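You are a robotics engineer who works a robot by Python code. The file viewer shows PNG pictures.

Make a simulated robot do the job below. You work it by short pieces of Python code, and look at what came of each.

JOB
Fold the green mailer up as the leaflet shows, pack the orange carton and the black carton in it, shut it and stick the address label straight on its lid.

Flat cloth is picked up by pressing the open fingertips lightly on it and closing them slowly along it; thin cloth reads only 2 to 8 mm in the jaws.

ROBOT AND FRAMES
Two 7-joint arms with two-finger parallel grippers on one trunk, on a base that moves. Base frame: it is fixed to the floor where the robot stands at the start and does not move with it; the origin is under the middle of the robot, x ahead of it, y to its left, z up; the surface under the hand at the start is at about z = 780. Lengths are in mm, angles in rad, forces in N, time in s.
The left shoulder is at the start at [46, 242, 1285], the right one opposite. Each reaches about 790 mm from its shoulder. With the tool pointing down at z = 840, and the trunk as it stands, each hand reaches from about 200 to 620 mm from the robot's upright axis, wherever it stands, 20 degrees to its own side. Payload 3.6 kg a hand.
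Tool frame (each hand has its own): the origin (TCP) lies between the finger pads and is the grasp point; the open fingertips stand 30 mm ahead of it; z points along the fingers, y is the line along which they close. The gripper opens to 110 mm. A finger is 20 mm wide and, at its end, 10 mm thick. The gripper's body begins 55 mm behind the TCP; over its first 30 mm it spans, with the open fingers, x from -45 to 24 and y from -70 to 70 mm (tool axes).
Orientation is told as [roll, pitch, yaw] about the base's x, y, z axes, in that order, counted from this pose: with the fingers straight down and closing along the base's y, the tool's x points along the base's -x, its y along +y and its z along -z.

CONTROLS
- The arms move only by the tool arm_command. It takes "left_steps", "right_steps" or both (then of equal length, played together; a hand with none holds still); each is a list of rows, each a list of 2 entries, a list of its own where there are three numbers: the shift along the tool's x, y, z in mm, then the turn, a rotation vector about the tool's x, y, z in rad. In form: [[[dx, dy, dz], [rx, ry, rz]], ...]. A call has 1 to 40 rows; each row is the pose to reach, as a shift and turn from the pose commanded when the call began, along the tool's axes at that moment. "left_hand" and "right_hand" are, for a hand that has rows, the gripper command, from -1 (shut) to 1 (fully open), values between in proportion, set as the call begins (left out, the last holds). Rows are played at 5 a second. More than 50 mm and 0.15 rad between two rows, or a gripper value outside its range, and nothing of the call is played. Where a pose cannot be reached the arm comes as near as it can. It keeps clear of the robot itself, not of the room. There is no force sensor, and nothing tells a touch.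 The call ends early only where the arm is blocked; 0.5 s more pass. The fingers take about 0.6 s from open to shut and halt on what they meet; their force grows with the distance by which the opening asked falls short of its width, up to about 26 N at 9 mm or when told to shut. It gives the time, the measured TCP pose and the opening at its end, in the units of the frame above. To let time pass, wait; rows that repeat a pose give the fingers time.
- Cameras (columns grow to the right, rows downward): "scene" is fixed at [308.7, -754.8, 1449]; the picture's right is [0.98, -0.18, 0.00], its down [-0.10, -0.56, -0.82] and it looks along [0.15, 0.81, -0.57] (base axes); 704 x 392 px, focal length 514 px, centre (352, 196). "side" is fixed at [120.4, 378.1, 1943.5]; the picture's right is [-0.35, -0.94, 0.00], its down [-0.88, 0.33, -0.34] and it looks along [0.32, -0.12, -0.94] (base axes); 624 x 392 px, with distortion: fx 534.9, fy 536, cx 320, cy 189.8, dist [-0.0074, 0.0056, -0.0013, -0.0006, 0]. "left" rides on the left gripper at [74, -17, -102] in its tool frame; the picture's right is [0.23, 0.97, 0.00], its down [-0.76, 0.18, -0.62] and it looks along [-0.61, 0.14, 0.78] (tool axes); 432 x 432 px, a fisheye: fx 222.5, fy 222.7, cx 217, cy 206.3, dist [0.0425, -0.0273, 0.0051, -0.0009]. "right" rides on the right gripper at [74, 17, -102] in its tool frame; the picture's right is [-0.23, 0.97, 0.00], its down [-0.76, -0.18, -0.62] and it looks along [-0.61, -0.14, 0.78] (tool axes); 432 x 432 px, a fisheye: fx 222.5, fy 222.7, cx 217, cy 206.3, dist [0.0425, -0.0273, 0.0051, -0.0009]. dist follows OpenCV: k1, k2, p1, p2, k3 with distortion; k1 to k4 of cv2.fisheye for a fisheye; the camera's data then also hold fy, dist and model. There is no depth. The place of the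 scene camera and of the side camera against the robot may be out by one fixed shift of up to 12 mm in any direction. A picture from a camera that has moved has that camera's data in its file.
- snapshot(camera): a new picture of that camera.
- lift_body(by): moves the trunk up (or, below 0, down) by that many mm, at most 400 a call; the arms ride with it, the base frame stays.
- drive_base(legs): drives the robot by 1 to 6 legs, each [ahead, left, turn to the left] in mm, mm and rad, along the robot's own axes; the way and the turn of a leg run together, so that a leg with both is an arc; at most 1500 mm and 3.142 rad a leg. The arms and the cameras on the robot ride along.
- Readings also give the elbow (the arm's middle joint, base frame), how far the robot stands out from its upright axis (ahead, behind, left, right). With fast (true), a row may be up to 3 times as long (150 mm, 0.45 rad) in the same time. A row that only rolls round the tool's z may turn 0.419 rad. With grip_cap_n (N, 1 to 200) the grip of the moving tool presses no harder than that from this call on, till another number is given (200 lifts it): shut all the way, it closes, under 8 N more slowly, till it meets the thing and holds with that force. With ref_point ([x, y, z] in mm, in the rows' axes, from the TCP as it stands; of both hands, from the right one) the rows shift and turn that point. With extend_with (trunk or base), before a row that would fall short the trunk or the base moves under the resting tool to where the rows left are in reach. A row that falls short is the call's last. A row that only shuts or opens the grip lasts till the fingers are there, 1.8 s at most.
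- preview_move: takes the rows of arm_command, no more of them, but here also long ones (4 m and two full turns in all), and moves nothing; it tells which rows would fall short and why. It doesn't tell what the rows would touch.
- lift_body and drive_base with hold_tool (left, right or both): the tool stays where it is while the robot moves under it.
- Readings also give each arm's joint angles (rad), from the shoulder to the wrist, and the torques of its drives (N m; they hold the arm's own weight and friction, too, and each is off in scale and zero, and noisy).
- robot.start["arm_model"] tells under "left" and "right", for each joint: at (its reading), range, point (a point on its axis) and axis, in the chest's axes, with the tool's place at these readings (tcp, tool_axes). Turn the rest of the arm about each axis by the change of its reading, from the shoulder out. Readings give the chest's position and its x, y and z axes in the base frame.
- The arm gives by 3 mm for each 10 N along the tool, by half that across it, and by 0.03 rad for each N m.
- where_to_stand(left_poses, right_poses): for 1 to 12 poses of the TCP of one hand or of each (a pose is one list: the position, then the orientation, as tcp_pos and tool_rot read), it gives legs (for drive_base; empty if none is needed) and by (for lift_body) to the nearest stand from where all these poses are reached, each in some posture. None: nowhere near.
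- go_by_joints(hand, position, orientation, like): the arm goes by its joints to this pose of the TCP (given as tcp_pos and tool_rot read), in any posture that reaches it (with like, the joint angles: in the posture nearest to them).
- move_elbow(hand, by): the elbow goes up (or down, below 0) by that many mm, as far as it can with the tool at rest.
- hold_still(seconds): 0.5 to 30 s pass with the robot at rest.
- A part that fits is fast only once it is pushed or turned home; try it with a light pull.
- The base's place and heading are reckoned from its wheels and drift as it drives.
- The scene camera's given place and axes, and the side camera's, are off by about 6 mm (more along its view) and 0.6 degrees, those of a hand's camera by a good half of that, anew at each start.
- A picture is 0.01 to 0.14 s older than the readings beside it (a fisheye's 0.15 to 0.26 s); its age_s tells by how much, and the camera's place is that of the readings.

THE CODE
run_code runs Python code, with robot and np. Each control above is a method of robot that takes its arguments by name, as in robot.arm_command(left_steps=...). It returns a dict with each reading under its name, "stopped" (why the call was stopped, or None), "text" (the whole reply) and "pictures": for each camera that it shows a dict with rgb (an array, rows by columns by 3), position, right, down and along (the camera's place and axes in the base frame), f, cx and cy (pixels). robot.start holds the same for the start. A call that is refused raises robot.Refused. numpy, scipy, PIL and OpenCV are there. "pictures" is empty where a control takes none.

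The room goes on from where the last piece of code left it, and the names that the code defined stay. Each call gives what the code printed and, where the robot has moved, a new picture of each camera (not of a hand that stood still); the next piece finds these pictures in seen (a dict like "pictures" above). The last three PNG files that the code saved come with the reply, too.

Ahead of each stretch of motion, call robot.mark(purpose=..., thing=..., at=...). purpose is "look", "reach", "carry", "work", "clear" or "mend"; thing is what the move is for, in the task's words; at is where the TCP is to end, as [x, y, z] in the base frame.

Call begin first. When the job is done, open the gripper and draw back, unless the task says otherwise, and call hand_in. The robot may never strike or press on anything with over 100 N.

Request:
begin()

```text
The code runs in /workdir/runs/start0.
time_s: 0.0
left_tcp_pos: [413.7, 358.2, 994.6]
left_tool_rot: [0.0, 0.0, 0.002]
left_width: 109.9
left_joint angles: [0.902, 1.134, -0.977, 1.899, 1.881, -1.913, 1.29]
left_joint torques: [11.37, 5.66, 6.72, 1.83, -0.03, -0.01, -0.04]
left_elbow: [168.7, 512.2, 1191.4]
right_tcp_pos: [438.8, -34.7, 1074.0]
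right_tool_rot: [-0.001, 0.002, 0.001]
right_width: 109.9
right_joint angles: [1.831, 0.284, -1.869, 1.684, -1.873, 1.56, -2.248]
right_joint torques: [11.91, 0.6, 6.67, 1.21, -0.15, 0.06, 0.13]
right_elbow: [349.7, -303.9, 1334.6]
trunk travel left (down, up): [-400.0, 363.0]
robot x, y, heading: [-0.6, 0.7, 0.004]
stands out: [498.0, 285.0, 589.0, 367.0]
chest position: [27.3, -0.1, 1286.1]
chest axes: [[0.9973, 0.0, -0.0733], [0.0, 1.0, -0.0002], [0.0733, 0.0002, 0.9973]]
at 0 s; pictures: scene, right, left, side
```

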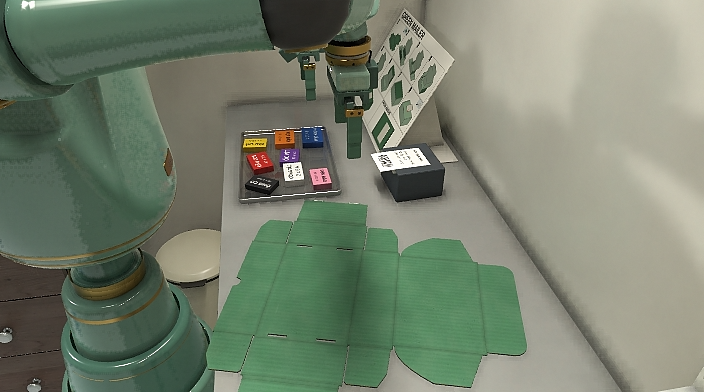

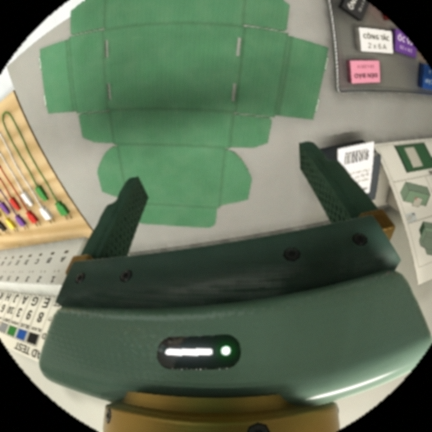

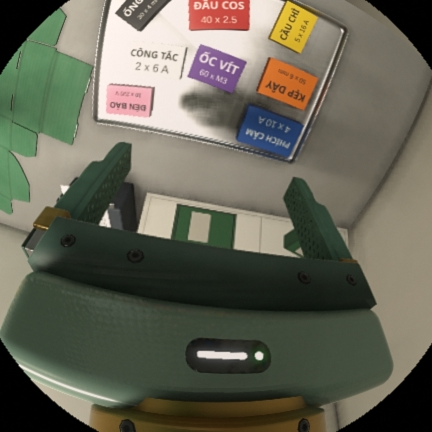

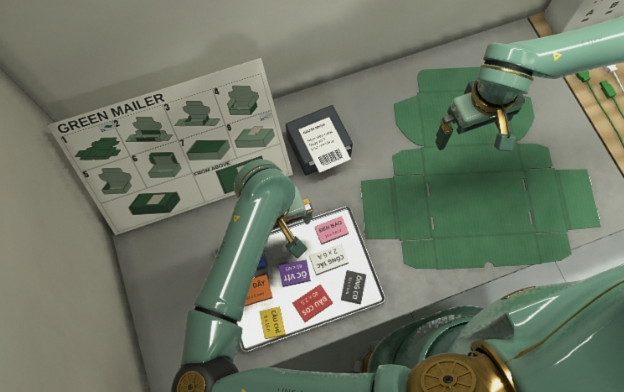

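```python
import numpy as np, cv2, json
from PIL import Image
S=robot.start
print(S.keys())
for k,v in S['pictures'].items():
    print(k,{a:b for a,b in v.items() if a!='rgb'})
print(S['arm_model'])
print(S['text'])
def up(img,box,s,name):
    x0,y0,x1,y1=box
    im=cv2.resize(img[y0:y1,x0:x1],None,fx=s,fy=s,interpolation=cv2.INTER_CUBIC)
    Image.fromarray(im).save(name)
P0=S['pictures']
up(P0['side']['rgb'],(40,50,300,240),5,'a.png')
up(P0['side']['rgb'],(340,50,624,290),4,'b.png')
up(P0['scene']['rgb'],(190,0,550,392),3,'c.png')
```

```text
dict_keys(['stopped', 'text', 'time_s', 'left_tcp_pos', 'left_tool_rot', 'left_width', 'left_joint angles', 'left_joint torques', 'left_elbow', 'right_tcp_pos', 'right_tool_rot', 'right_width', 'right_joint angles', 'right_joint torques', 'right_elbow', 'trunk travel left (down, up)', 'robot x, y, heading', 'stands out', 'chest position', 'chest axes', 'pictures', 'arm_model'])
scene {'position': array([ 308.7, -754.8, 1449. ]), 'right': array([ 0.9842, -0.1772,  0.    ]), 'down': array([-0.1016, -0.5642, -0.8194]), 'along': array([ 0.1452,  0.8064, -0.5732]), 'f': 513.9, 'cx': 352.0, 'cy': 196.0, 'age_s': 0.042}
right {'position': array([ 363.7,  -17.3, 1176.6]), 'right': array([0.2265, 0.974 , 0.0013]), 'down': array([ 0.7625, -0.1781,  0.622 ]), 'along': array([ 0.606 , -0.1399, -0.7831]), 'f': 222.5, 'cx': 217.0, 'cy': 206.3, 'fy': 222.7, 'dist': array([ 0.0425, -0.0273,  0.0051, -0.0009]), 'model': 'fisheye', 'age_s': 0.239}
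left {'position': array([ 340.9,  339.8, 1096.3]), 'right': array([-2.289e-01,  9.734e-01, -7.000e-04]), 'down': array([0.7617, 0.1795, 0.6225]), 'along': array([ 0.6061,  0.142 , -0.7826]), 'f': 222.5, 'cx': 217.0, 'cy': 206.3, 'fy': 222.7, 'dist': array([ 0.0425, -0.0273,  0.0051, -0.0009]), 'model': 'fisheye', 'age_s': 0.232}
side {'position': array([ 120.4,  378.1, 1943.5]), 'right': array([-0.3528, -0.9357,  0.    ]), 'down': array([-0.8788,  0.3314, -0.3432]), 'along': array([ 0.3212, -0.1211, -0.9392]), 'f': 534.9, 'cx': 320.0, 'cy': 189.8, 'fy': 536.0, 'dist': array([-0.0074,  0.0056, -0.0013, -0.0006,  0.    ]), 'model': 'radial', 'age_s': 0.036}
{'left': {'at': [0.90181, 1.13534, -0.97686, 1.89805, 1.88234, -1.91271, 1.28962], 'range': [[-1.15192, 2.96706], [-0.40143, 2.56563], [-2.56563, 2.56563], [0.03491, 2.51327], [-2.86234, 2.86234], [-2.86234, 2.86234], [-3.00197, 3.00197]], 'point': [[19.4, 173.5, 0.3], [19.4, 241.5, 0.3], [50.4, 326.4, -24.2], [150.0, 514.2, -82.1], [239.8, 478.6, -84.1], [392.7, 356.7, -72.6], [396.7, 356.7, -127.4]], 'axis': [[0.0, -1.0, -0.0002], [0.6198, -0.0001, 0.7847], [-0.3311, -0.9067, 0.2614], [-0.1155, -0.2359, -0.9649], [-0.7804, 0.6225, -0.0588], [-0.8662, -0.2411, 0.4377], [-0.0735, 0.0001, 0.9973]], 'slides': [False, False, False, False, False, False, False], 'tcp': [406.6, 356.7, -262.1], 'tool_axes': [[-0.9973, -0.0011, -0.0735], [-0.0011, 1.0, -0.0001], [0.0735, -0.0001, -0.9973]]}, 'right': {'at': [1.83155, 0.28362, -1.8696, 1.68494, -1.87326, 1.56032, -2.24798], 'range': [[-1.15192, 2.96706], [-0.40143, 2.56563], [-2.56563, 2.56563], [0.03491, 2.51327], [-2.86234, 2.86234], [-2.86234, 2.86234], [-3.00197, 3.00197]], 'point': [[19.4, -173.9, 0.2], [19.4, -241.9, 0.2], [106.2, -268.1, 23.4], [318.5, -302.5, 71.3], [367.4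, -220.6, 55.4], [411.7, -35.8, 8.0], [415.7, -35.8, -46.8]], 'axis': [[0.0, -1.0, -0.0002], [0.2583, 0.0002, -0.9661], [0.9275, -0.2799, 0.2479], [-0.1672, 0.2825, 0.9446], [0.2265, 0.9434, -0.2421], [-0.6367, 0.5424, -0.548], [0.0729, 0.0001, -0.9973]], 'slides': [False, False, False, False, False, False, False], 'tcp': [425.6, -35.8, -181.5], 'tool_axes': [[-0.9973, -0.0004, -0.0729], [-0.0004, 1.0, 0.0], [0.0729, 0.0001, -0.9973]]}}
time_s: 0.0
left_tcp_pos: [413.7, 358.2, 994.6]
left_tool_rot: [0.0, 0.0, 0.002]
left_width: 109.9
left_joint angles: [0.902, 1.134, -0.977, 1.899, 1.881, -1.913, 1.29]
left_joint torques: [11.37, 5.66, 6.72, 1.83, -0.03, -0.01, -0.04]
left_elbow: [168.7, 512.2, 1191.4]
right_tcp_pos: [438.8, -34.7, 1074.0]
right_tool_rot: [-0.001, 0.002, 0.001]
right_width: 109.9
right_joint angles: [1.831, 0.284, -1.869, 1.684, -1.873, 1.56, -2.248]
right_joint torques: [11.91, 0.6, 6.67, 1.21, -0.15, 0.06, 0.13]
right_elbow: [349.7, -303.9, 1334.6]
trunk travel left (down, up): [-400.0, 363.0]
robot x, y, heading: [-0.6, 0.7, 0.004]
stands out: [498.0, 285.0, 589.0, 367.0]
chest position: [27.3, -0.1, 1286.1]
chest axes: [[0.9973, 0.0, -0.0733], [0.0, 1.0, -0.0002], [0.0733, 0.0002, 0.9973]]
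at 0 s; pictures: a.png, b.png, c.png
```

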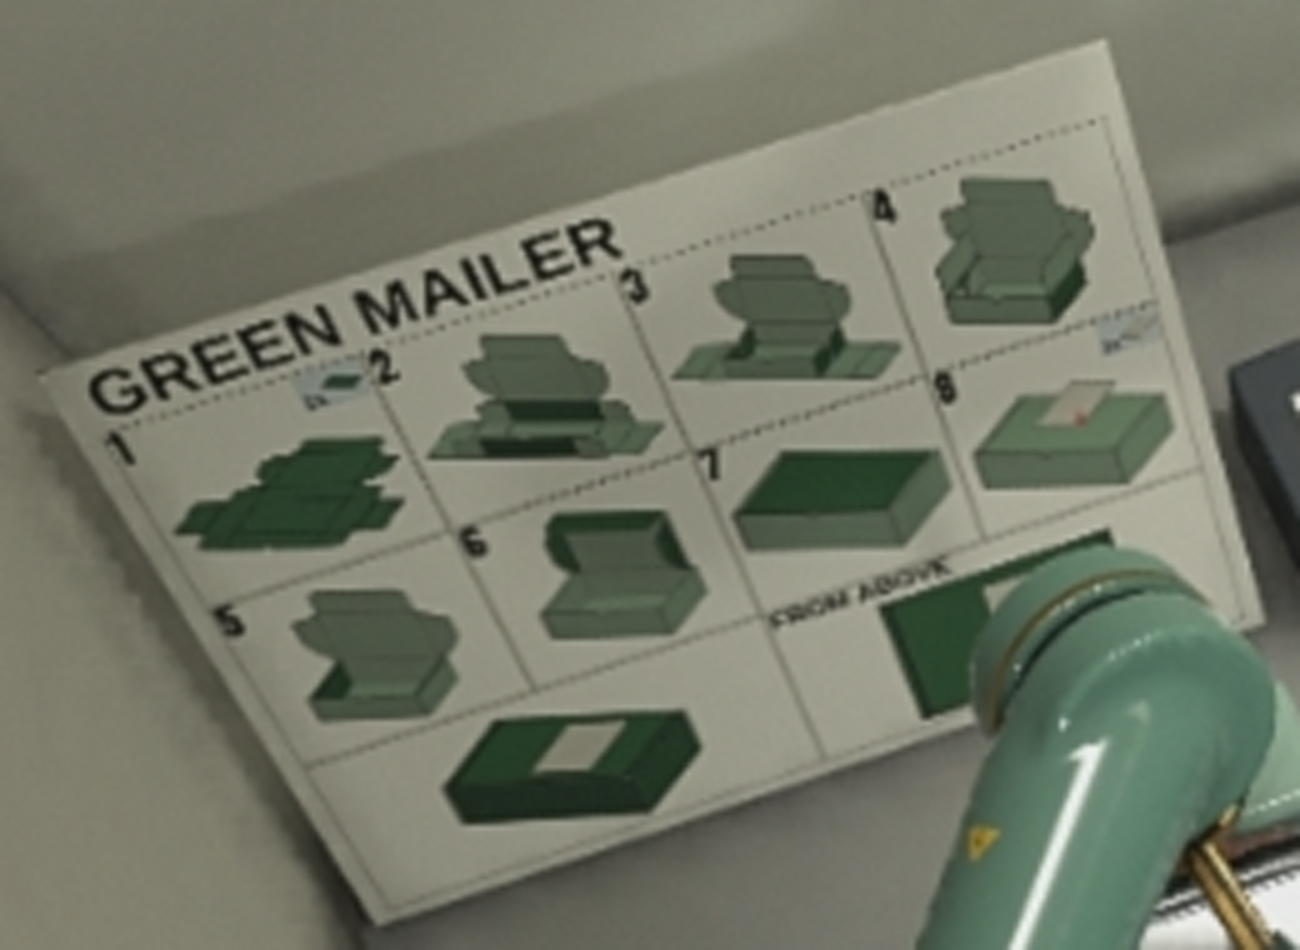

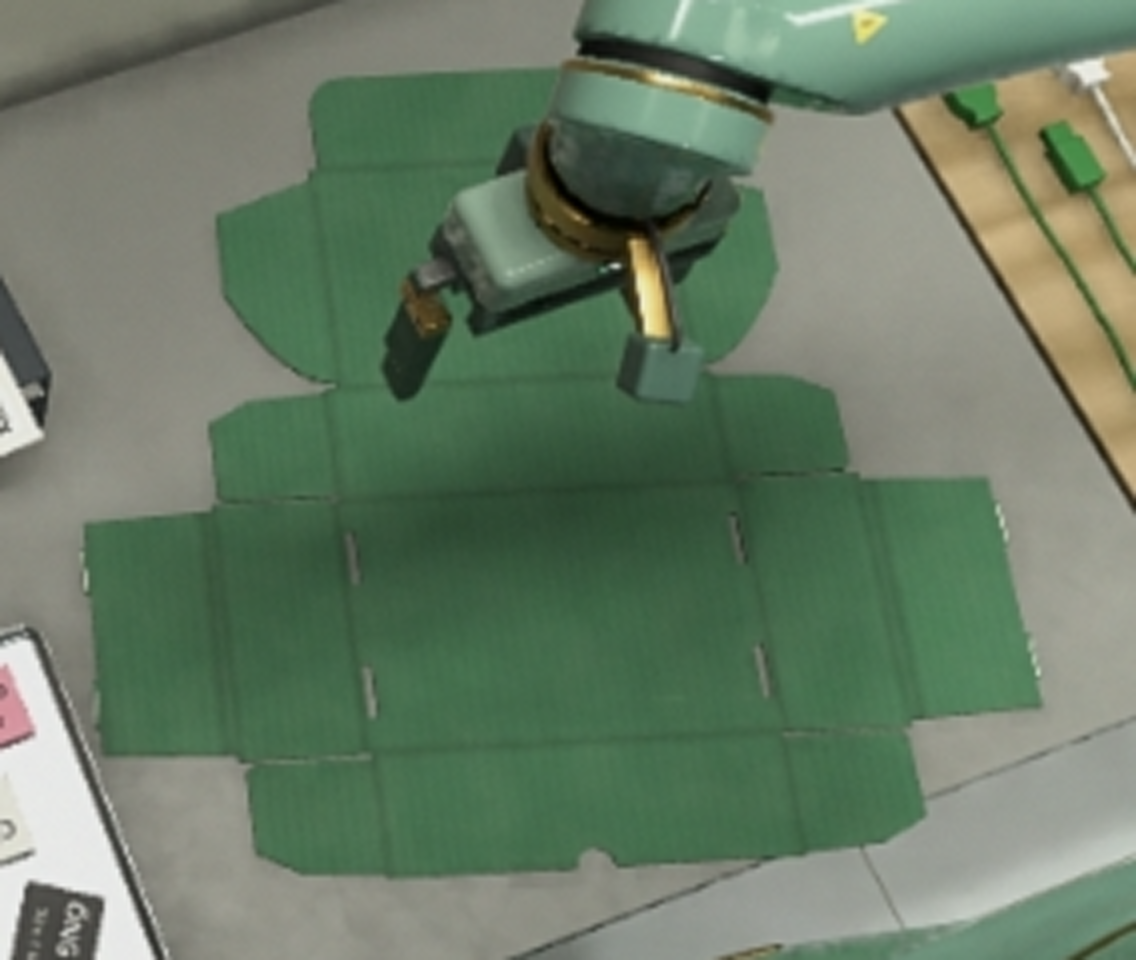

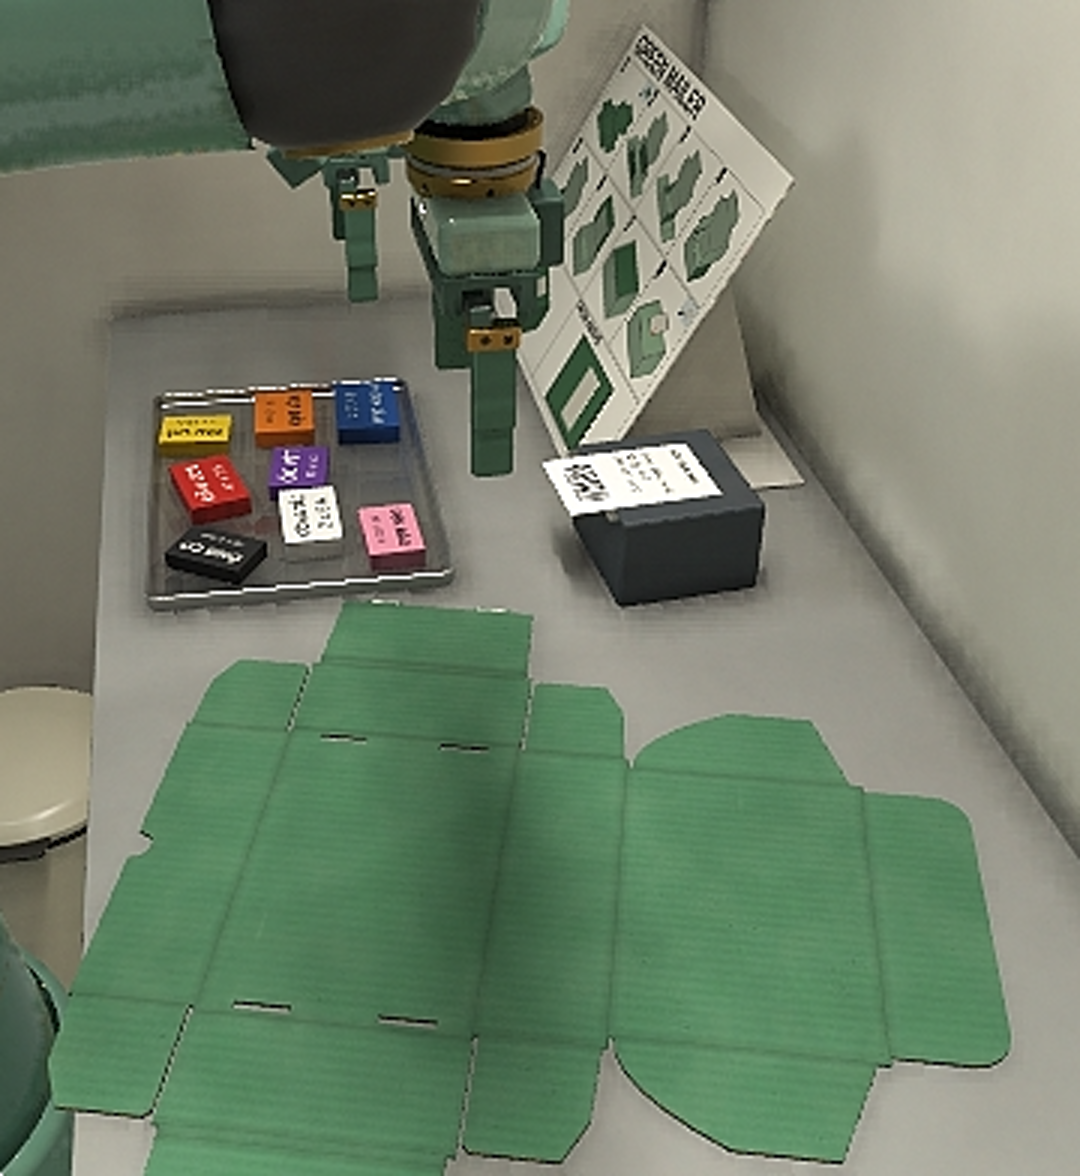

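```python
from scipy.spatial.transform import Rotation as Rot
def camR(c):
    M=np.array([c['right'],c['down'],c['along']],float)
    U,_,Vt=np.linalg.svd(M); return U@Vt
def proj(c,P):
    P=np.asarray(P,float); sh=P.shape[:-1]
    X=(P.reshape(-1,3)-c['position'])@camR(c).T
    fx=c['f'];fy=c.get('fy',fx); m=c.get('model')
    if m=='fisheye':
        r=np.hypot(X[:,0],X[:,1]); th=np.arctan2(r,X[:,2]); k=c['dist']
        td=th*(1+k[0]*th**2+k[1]*th**4+k[2]*th**6+k[3]*th**8)
        x=X[:,0]/np.maximum(r,1e-9)*td; y=X[:,1]/np.maximum(r,1e-9)*td
    else:
        x=X[:,0]/X[:,2]; y=X[:,1]/X[:,2]
        if m=='radial':
            k1,k2,p1,p2,k3=c['dist']; r2=x*x+y*y; f=1+k1*r2+k2*r2**2+k3*r2**3
            x,y=x*f+2*p1*x*y+p2*(r2+2*x*x), y*f+p1*(r2+2*y*y)+2*p2*x*y
    return np.stack([fx*x+c['cx'],fy*y+c['cy']],-1).reshape(*sh,2)
def ray(c,uv):
    fx=c['f'];fy=c.get('fy',fx); m=c.get('model')
    x=(uv[0]-c['cx'])/fx;y=(uv[1]-c['cy'])/fy
    if m=='fisheye':
        td=np.hypot(x,y); th=td;k=c['dist']
        for _ in range(30): th=td/(1+k[0]*th**2+k[1]*th**4+k[2]*th**6+k[3]*th**8)
        d=np.array([x/td*np.sin(th),y/td*np.sin(th),np.cos(th)])
    else:
        if m=='radial':
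            k1,k2,p1,p2,k3=c['dist']; x0,y0=x,y
            for _ in range(20):
                r2=x*x+y*y; f=1+k1*r2+k2*r2**2+k3*r2**3
                x,y=(x0-2*p1*x*y-p2*(r2+2*x*x))/f,(y0-p1*(r2+2*y*y)-2*p2*x*y)/f
        d=np.array([x,y,1.]); d/=np.linalg.norm(d)
    return camR(c).T@d
def onz(c,uv,z):
    d=ray(c,uv); return c['position']+d*(z-c['position'][2])/d[2]
def tri(obs):
    A=np.zeros((3,3));b=np.zeros(3)
    for c,uv in obs:
        d=ray(c,uv);M=np.eye(3)-np.outer(d,d);A+=M;b+=M@c['position']
    p=np.linalg.solve(A,b)
    return p,[np.round(proj(c,p)-uv,1) for c,uv in obs]
def rect(c,z,xr,yr,s=1.5,grid=50,name=None):
    # picture: up = +x, left = +y
    xs=np.arange(xr[1],xr[0],-1/s); ys=np.arange(yr[1],yr[0],-1/s)
    Y,X=np.meshgrid(ys,xs); uv=proj(c,np.stack([X,Y,np.full_like(X,z)],-1)).astype(np.float32)
    im=cv2.remap(c['rgb'],uv[...,0],uv[...,1],cv2.INTER_CUBIC)
    if grid:
        for x in range(int(np.ceil(xr[0]/grid))*grid,int(xr[1]),grid):
            r=int(round((xr[1]-x)*s)); cv2.line(im,(0,r),(8,r),(255,255,0),1); cv2.putText(im,str(x),(10,r+4),0,0.4,(255,255,0),1)
            for y in range(int(np.ceil(yr[0]/grid))*grid,int(yr[1]),grid):
                q=int(round((yr[1]-y)*s)); cv2.circle(im,(q,r),1,(255,0,0),-1)
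        for y in range(int(np.ceil(yr[0]/grid))*grid,int(yr[1]),grid):
            q=int(round((yr[1]-y)*s)); cv2.putText(im,str(y),(q-12,14),0,0.4,(255,255,0),1)
    if name: Image.fromarray(im).save(name)
    return im
for k,n in (('side','a.png'),('scene','b.png'),('right','c.png')):
    rect(P0[k],782,(180,800),(-420,300),1.7,name=n)
```

```text
at 0 s; pictures: a.png, b.png, c.png
```

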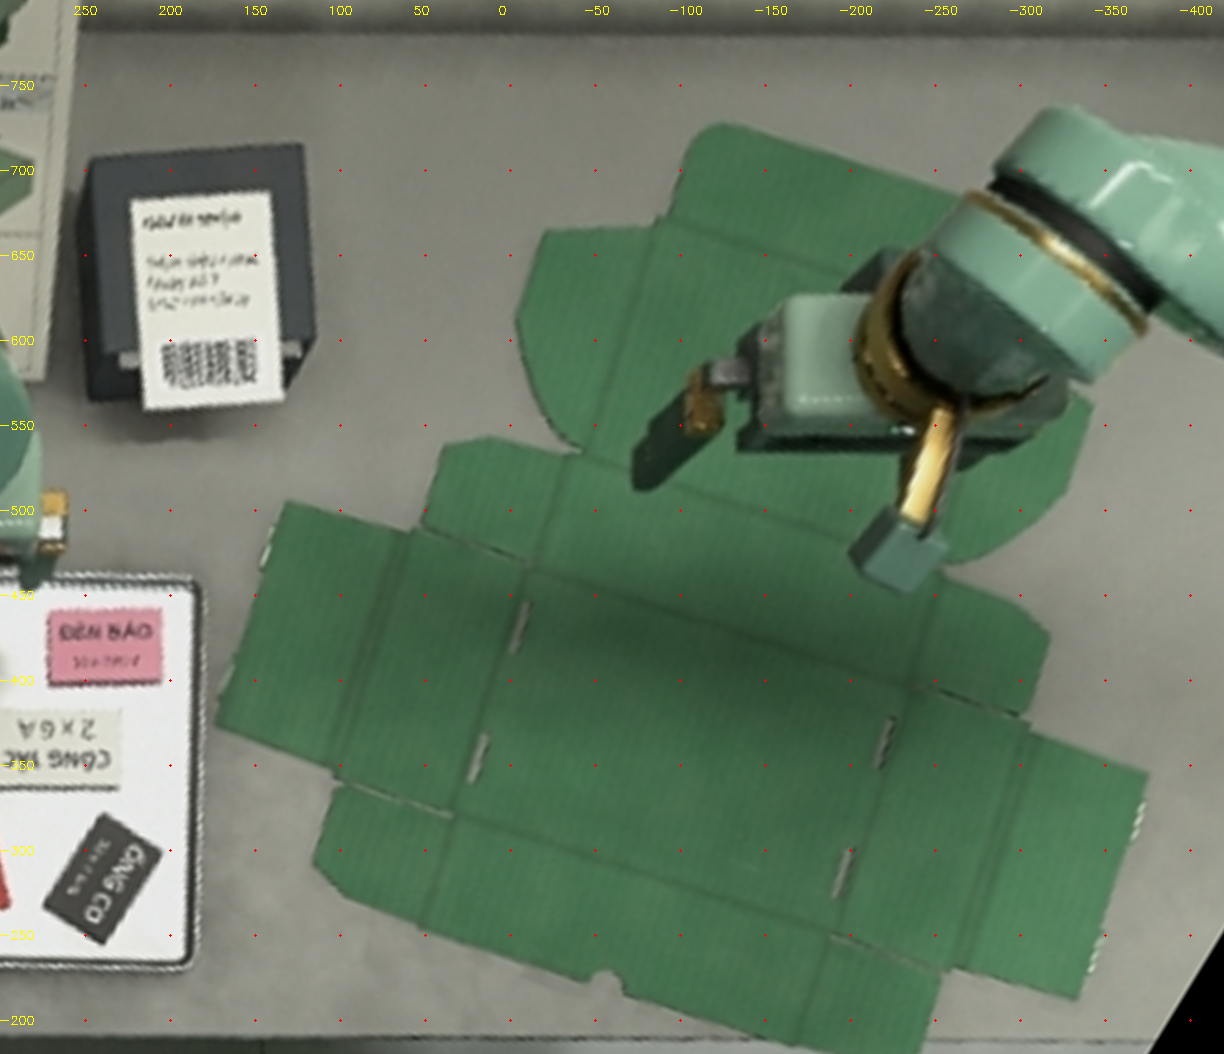

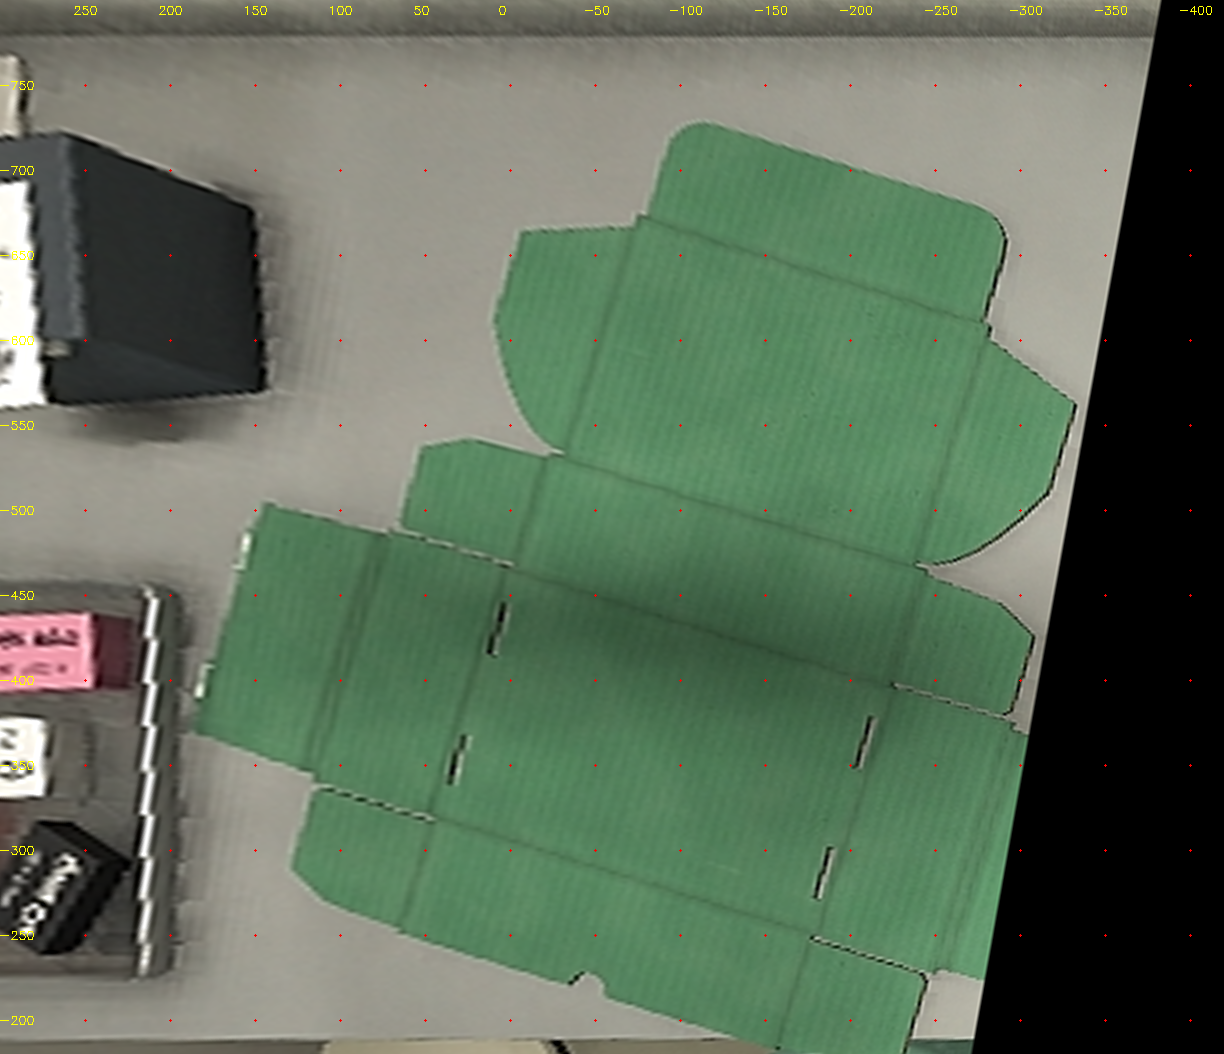

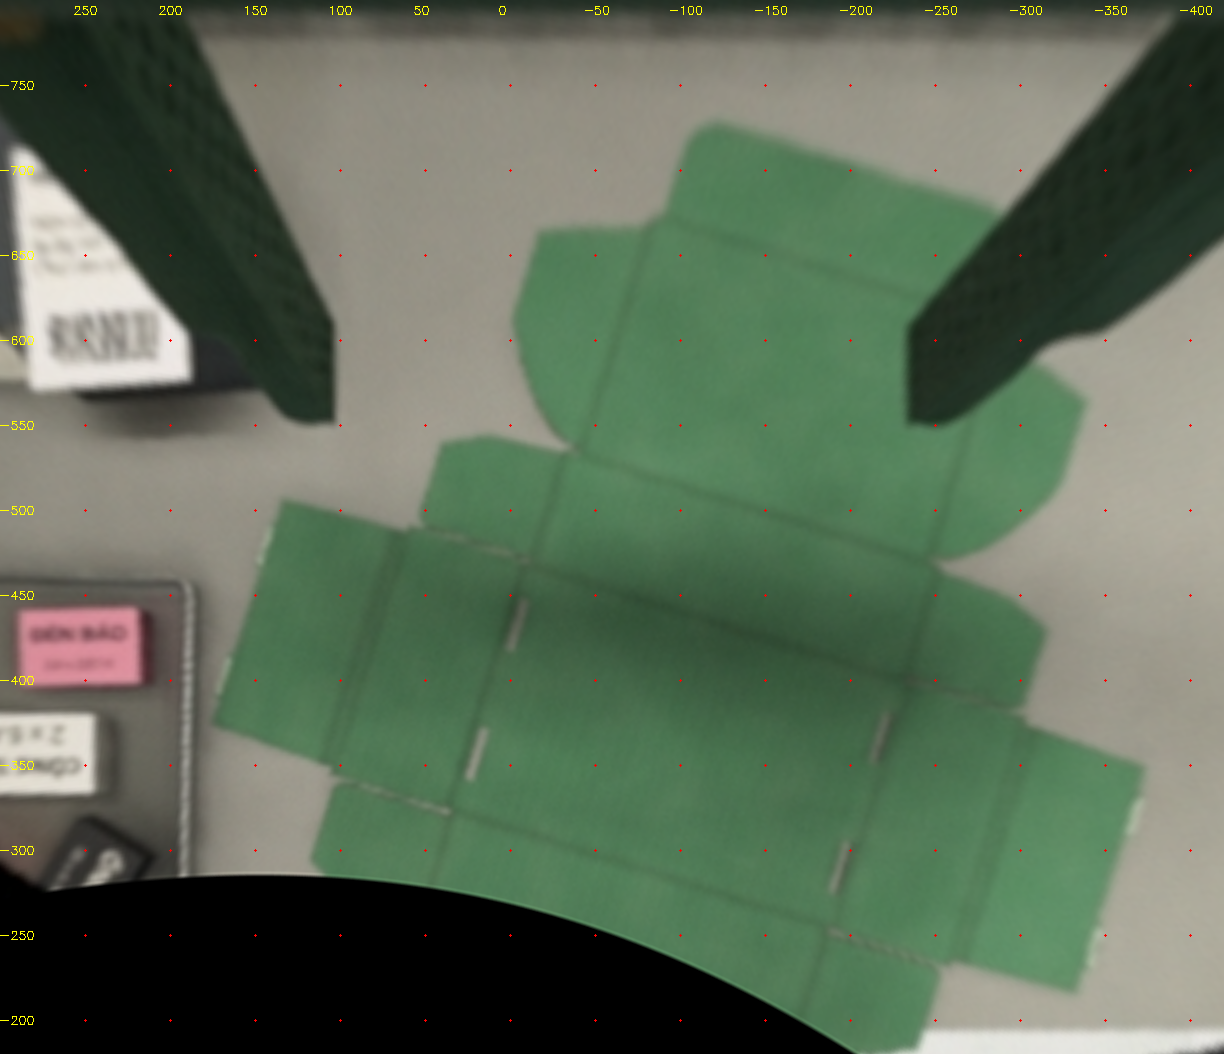

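```python
class Fr:
    def __init__(s,x,y,h,z=780.): s.o=np.array([x,y,z],float); s.h=h; s.R=Rot.from_euler('z',h).as_matrix()
    def w(s,p): return np.asarray(p,float)@s.R.T+s.o
    def l(s,p): return (np.asarray(p,float)-s.o)@s.R
B=Fr(361,-101,np.radians(-17.0))
def rectF(c,F,z,xr,yr,s=2,grid=50,name=None,gain=1):
    xs=np.arange(xr[1],xr[0],-1/s); ys=np.arange(yr[1],yr[0],-1/s)
    Y,X=np.meshgrid(ys,xs); uv=proj(c,F.w(np.stack([X,Y,np.full_like(X,z)],-1))).astype(np.float32)
    im=cv2.remap(c['rgb'],uv[...,0],uv[...,1],cv2.INTER_CUBIC)
    im=np.clip(im*float(gain),0,255).astype(np.uint8)
    if grid:
        for x in range(int(np.ceil(xr[0]/grid))*grid,int(xr[1]),grid):
            r=int(round((xr[1]-x)*s)); cv2.putText(im,str(x),(2,r+4),0,0.4,(255,255,0),1)
            for y in range(int(np.ceil(yr[0]/grid))*grid,int(yr[1]),grid):
                q=int(round((yr[1]-y)*s)); cv2.circle(im,(q,r),1,(255,0,0),-1)
        for y in range(int(np.ceil(yr[0]/grid))*grid,int(yr[1]),grid):
            q=int(round((yr[1]-y)*s)); cv2.putText(im,str(y),(q-12,14),0,0.4,(255,255,0),1)
    if name: Image.fromarray(im).save(name)
    return im
for k,n in (('side','a.png'),('scene','b.png'),('right','c.png')):
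    rectF(P0[k],B,2,(-175,375),(-300,300),2,name=n,gain=1.3)
```

```text
at 0 s; pictures: a.png, b.png, c.png
```

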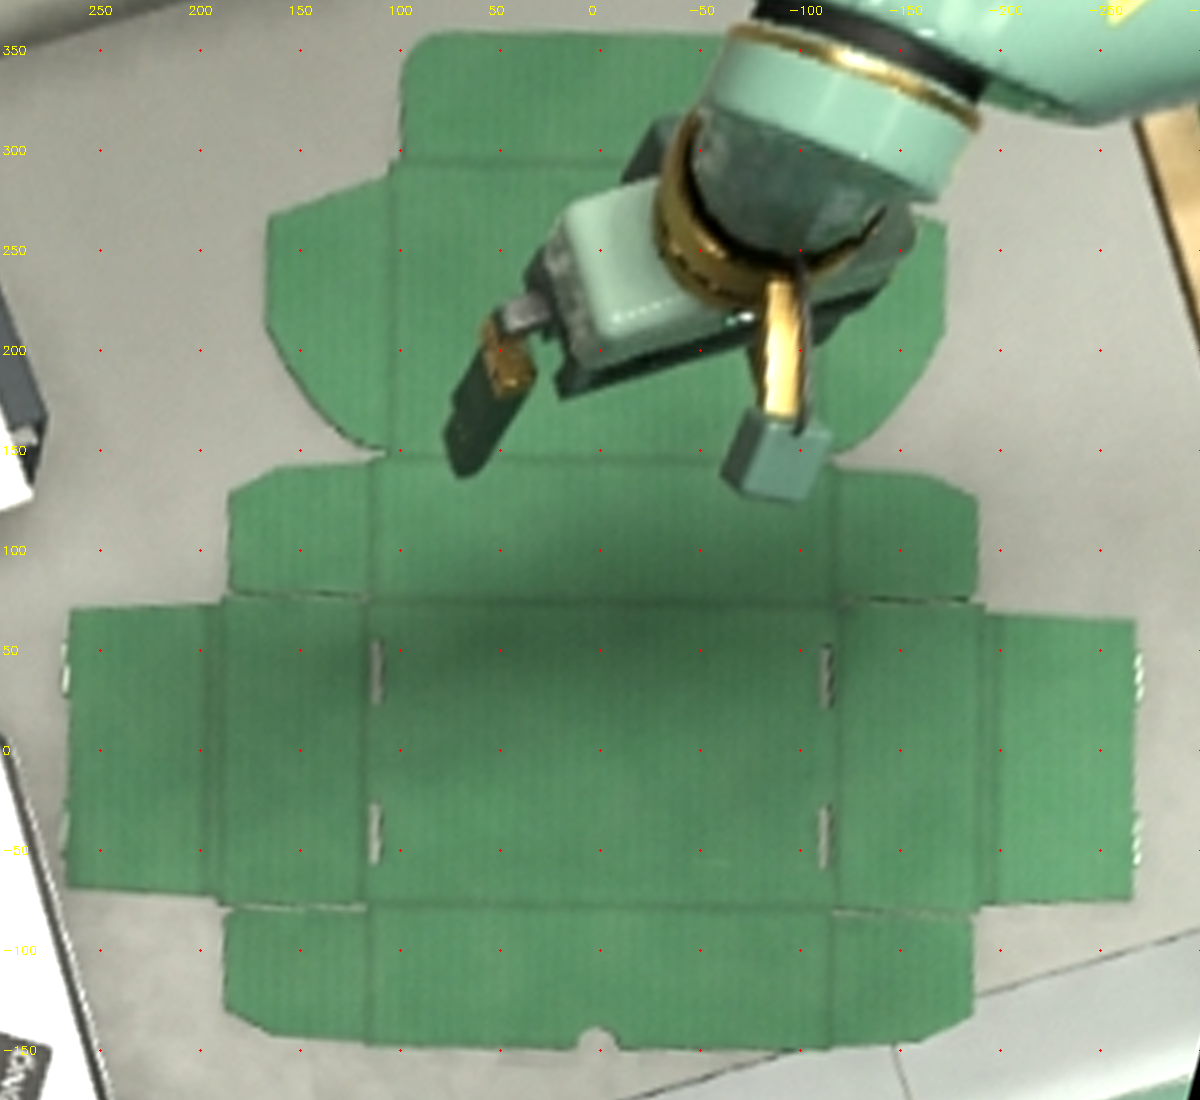

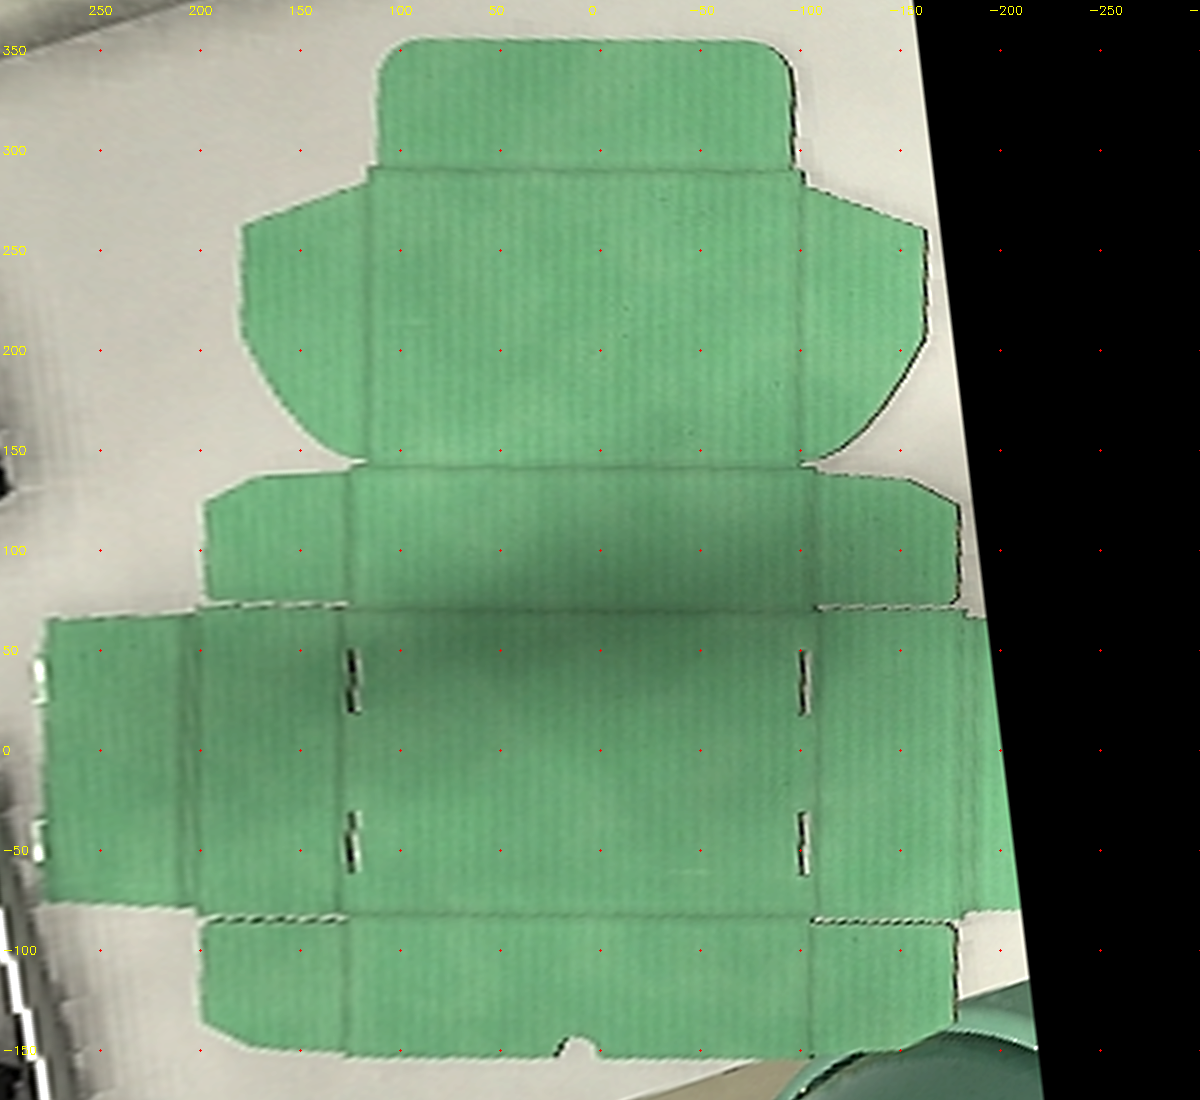

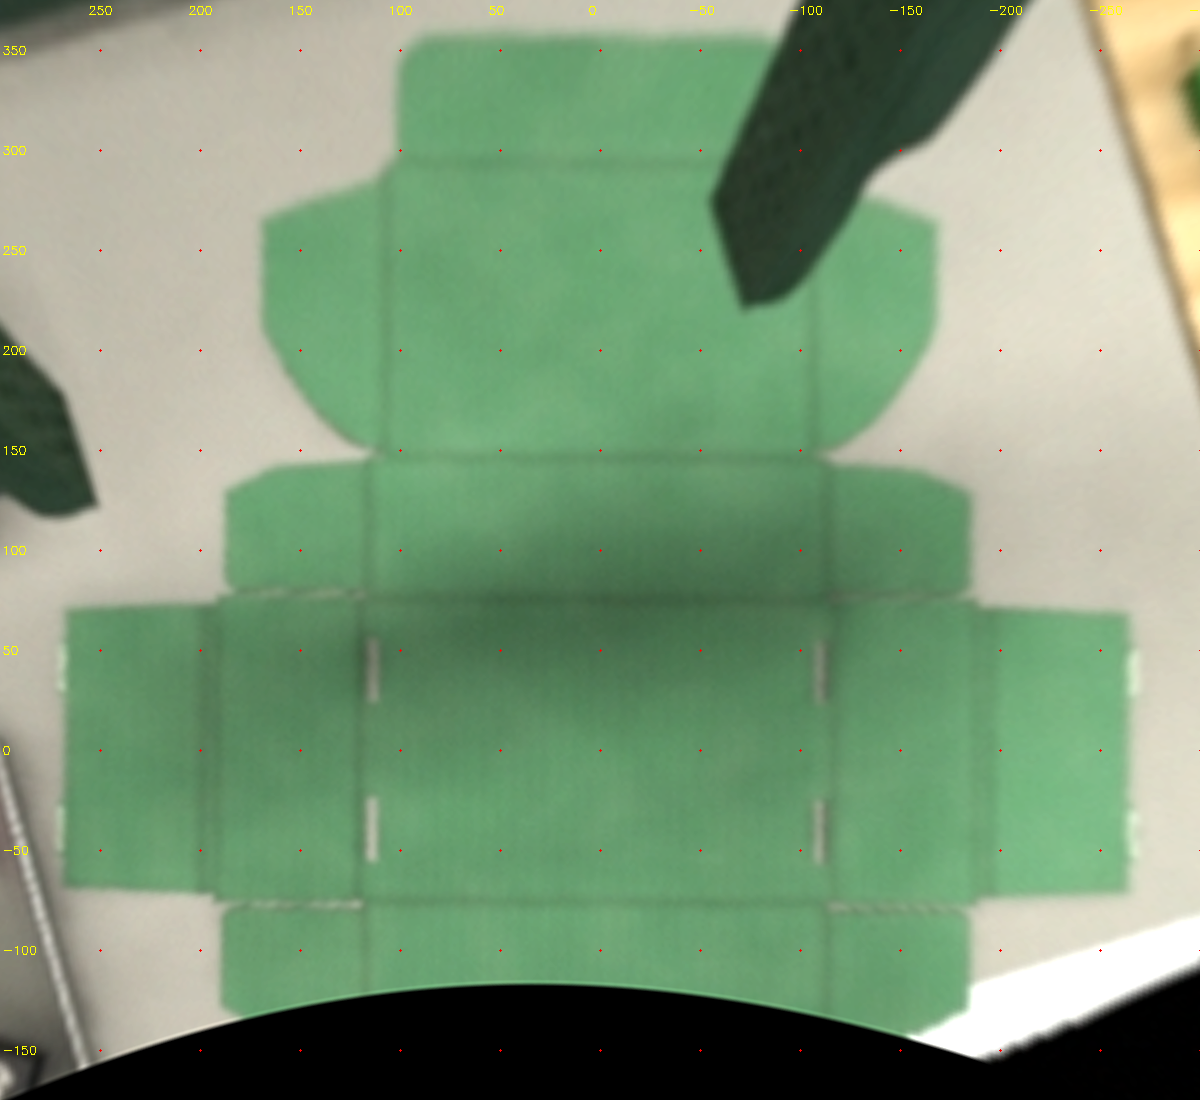

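```python
R0=np.diag([-1.,1,-1])
def toolR(rot): return Rot.from_euler('xyz',rot).as_matrix()@R0
def rotOf(R): return Rot.from_matrix(R@R0.T).as_euler('xyz')
def pose(r,h): return np.array(r[h+'_tcp_pos'],float), toolR(r[h+'_tool_rot'])
def boxlines(lo,hi):
    L=[]
    for i in range(3):
        j,k=(i+1)%3,(i+2)%3
        for a in (lo[j],hi[j]):
            for b in (lo[k],hi[k]):
                p=np.zeros(3);q=np.zeros(3);p[i]=lo[i];q[i]=hi[i];p[j]=q[j]=a;p[k]=q[k]=b;L.append((p,q))
    return L
def handlines(p,R,w):
    L=boxlines([-10,w/2,-20],[10,w/2+10,30])+boxlines([-10,-w/2-10,-20],[10,-w/2,30])+boxlines([-45,-70,-85],[24,70,-55])
    return [(p+R@a,p+R@b) for a,b in L]
def view(c,box=None,s=3,lines=(),pts=(),name=None,gain=1,col=(255,0,255)):
    img=c['rgb']
    if box is None: box=(0,0,img.shape[1],img.shape[0])
    x0,y0,x1,y1=box
    im=cv2.resize(img[y0:y1,x0:x1],None,fx=s,fy=s,interpolation=cv2.INTER_CUBIC)
    im=np.clip(im*float(gain),0,255).astype(np.uint8)
    f=lambda P:((proj(c,P)-[x0,y0]+0.5)*s-0.5)
    for a,b in lines:
        P=np.linspace(a,b,12)
        if (((P-c['position'])@c['along'])<1).any(): continue
        cv2.polylines(im,[np.round(f(P)*16).astype(np.int32)],False,col,1,cv2.LINE_AA,4)
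    for p in pts:
        cv2.circle(im,tuple(np.round(f(np.array(p))).astype(int)),3,(255,255,0),1)
    if name: Image.fromarray(im).save(name)
    return im
HL=handlines(*pose(S,'right'),110)+handlines(*pose(S,'left'),110)
view(P0['scene'],(270,20,400,170),8,HL,name='a.png',gain=1.3)
im1=view(P0['side'],(420,40,550,170),6,HL,gain=1.5); im2=view(P0['side'],(220,150,350,280),6,HL,gain=1.5)
Image.fromarray(np.hstack([im1,im2])).save('b.png')
im1=view(P0['right'],(40,110,400,300),3,handlines(*pose(S,'right'),110),gain=1.8); im2=view(P0['left'],(20,110,380,300),3,handlines(*pose(S,'left'),110),gain=1.8)
Image.fromarray(np.vstack([im1,im2])).save('c.png')
```

```text
at 0 s; pictures: a.png, b.png, c.png
```

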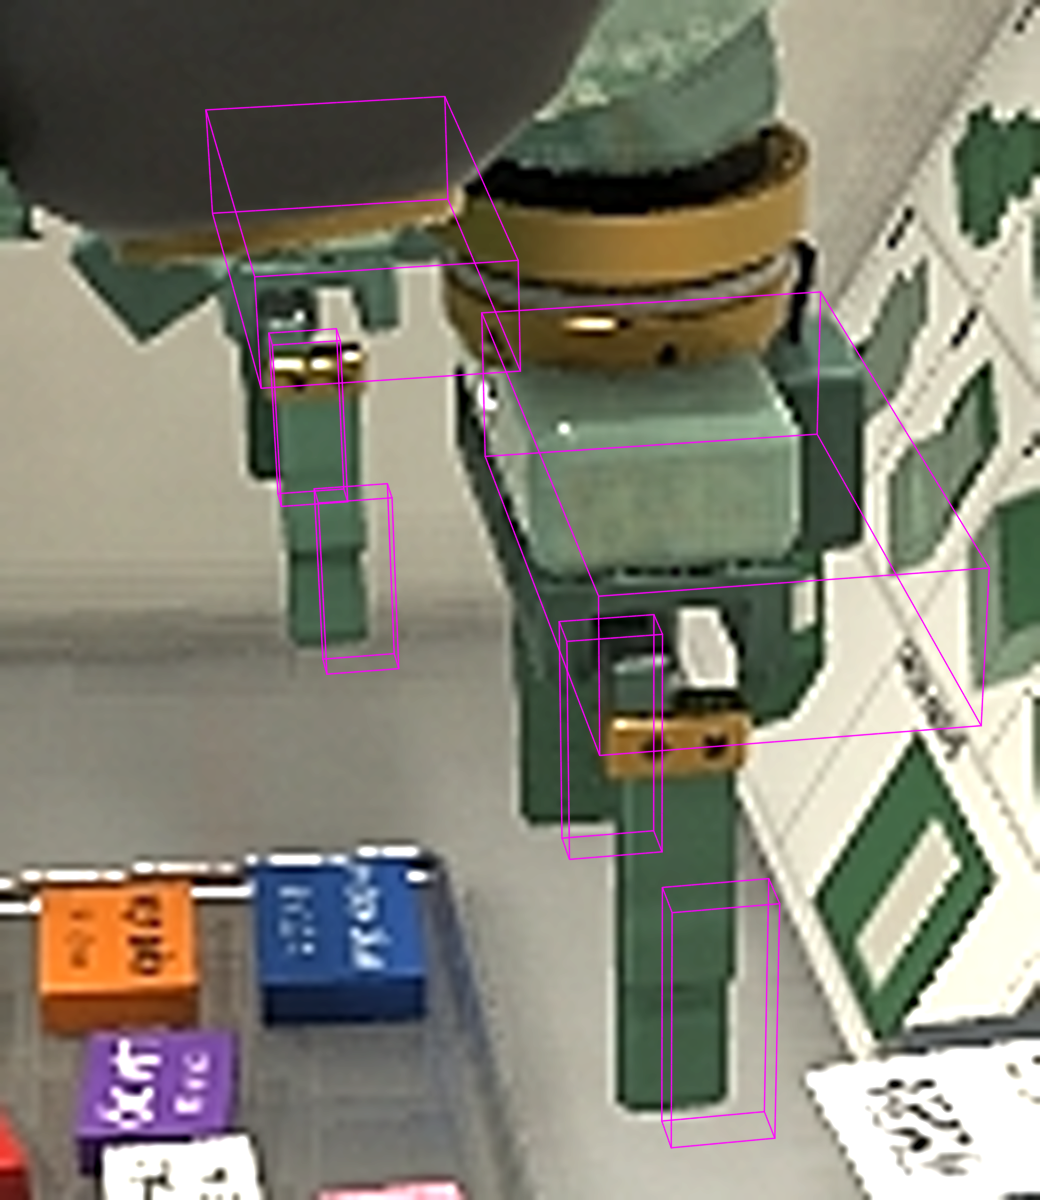

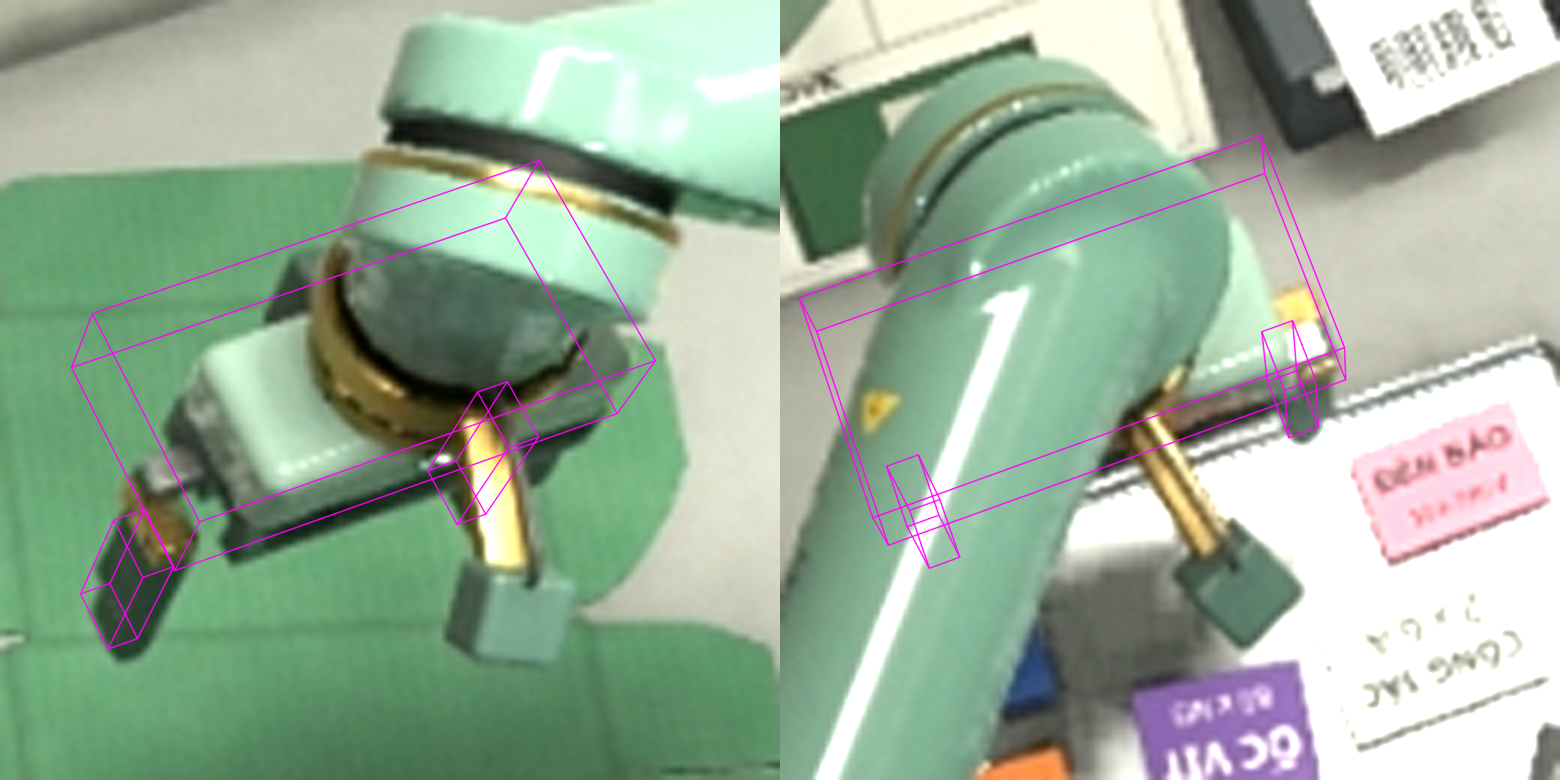

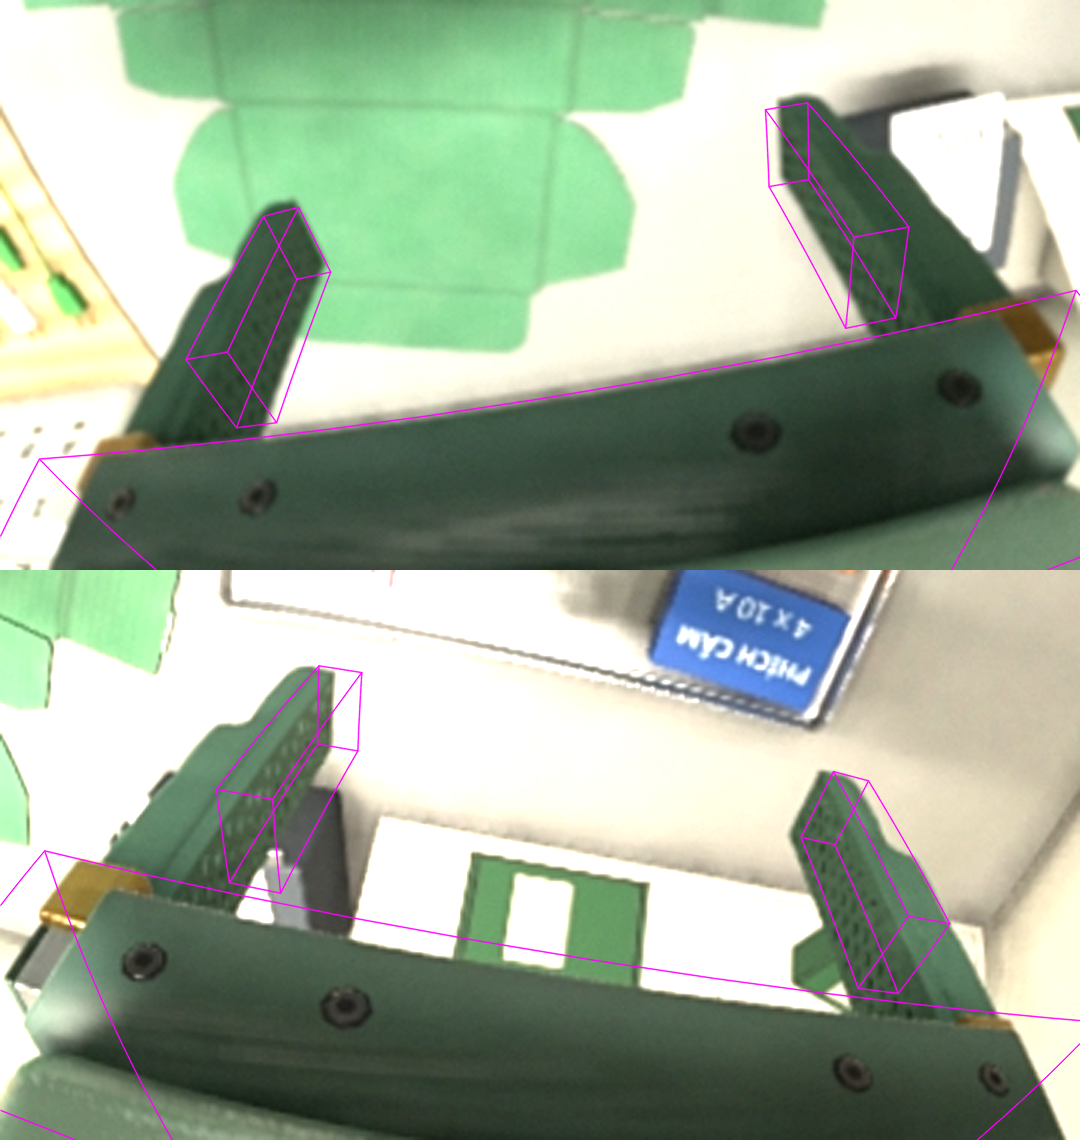

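```python
W=Fr(0,0,0,0)
ims=[rectF(P0[k],W,808,(200,480),(170,580),2,gain=1.1) for k in ('side','scene','left')]
Image.fromarray(np.vstack(ims)).save('a.png')
rectF(P0['left'],B,2,(-175,375),(-100,300),2,name='b.png',gain=1.3)
ims=[rectF(P0[k],W,850,(500,720),(100,300),3,gain=1.0) for k in ('side','scene','right')]
Image.fromarray(np.hstack(ims)).save('c.png')
```

```text
at 0 s; pictures: a.png, b.png, c.png
```

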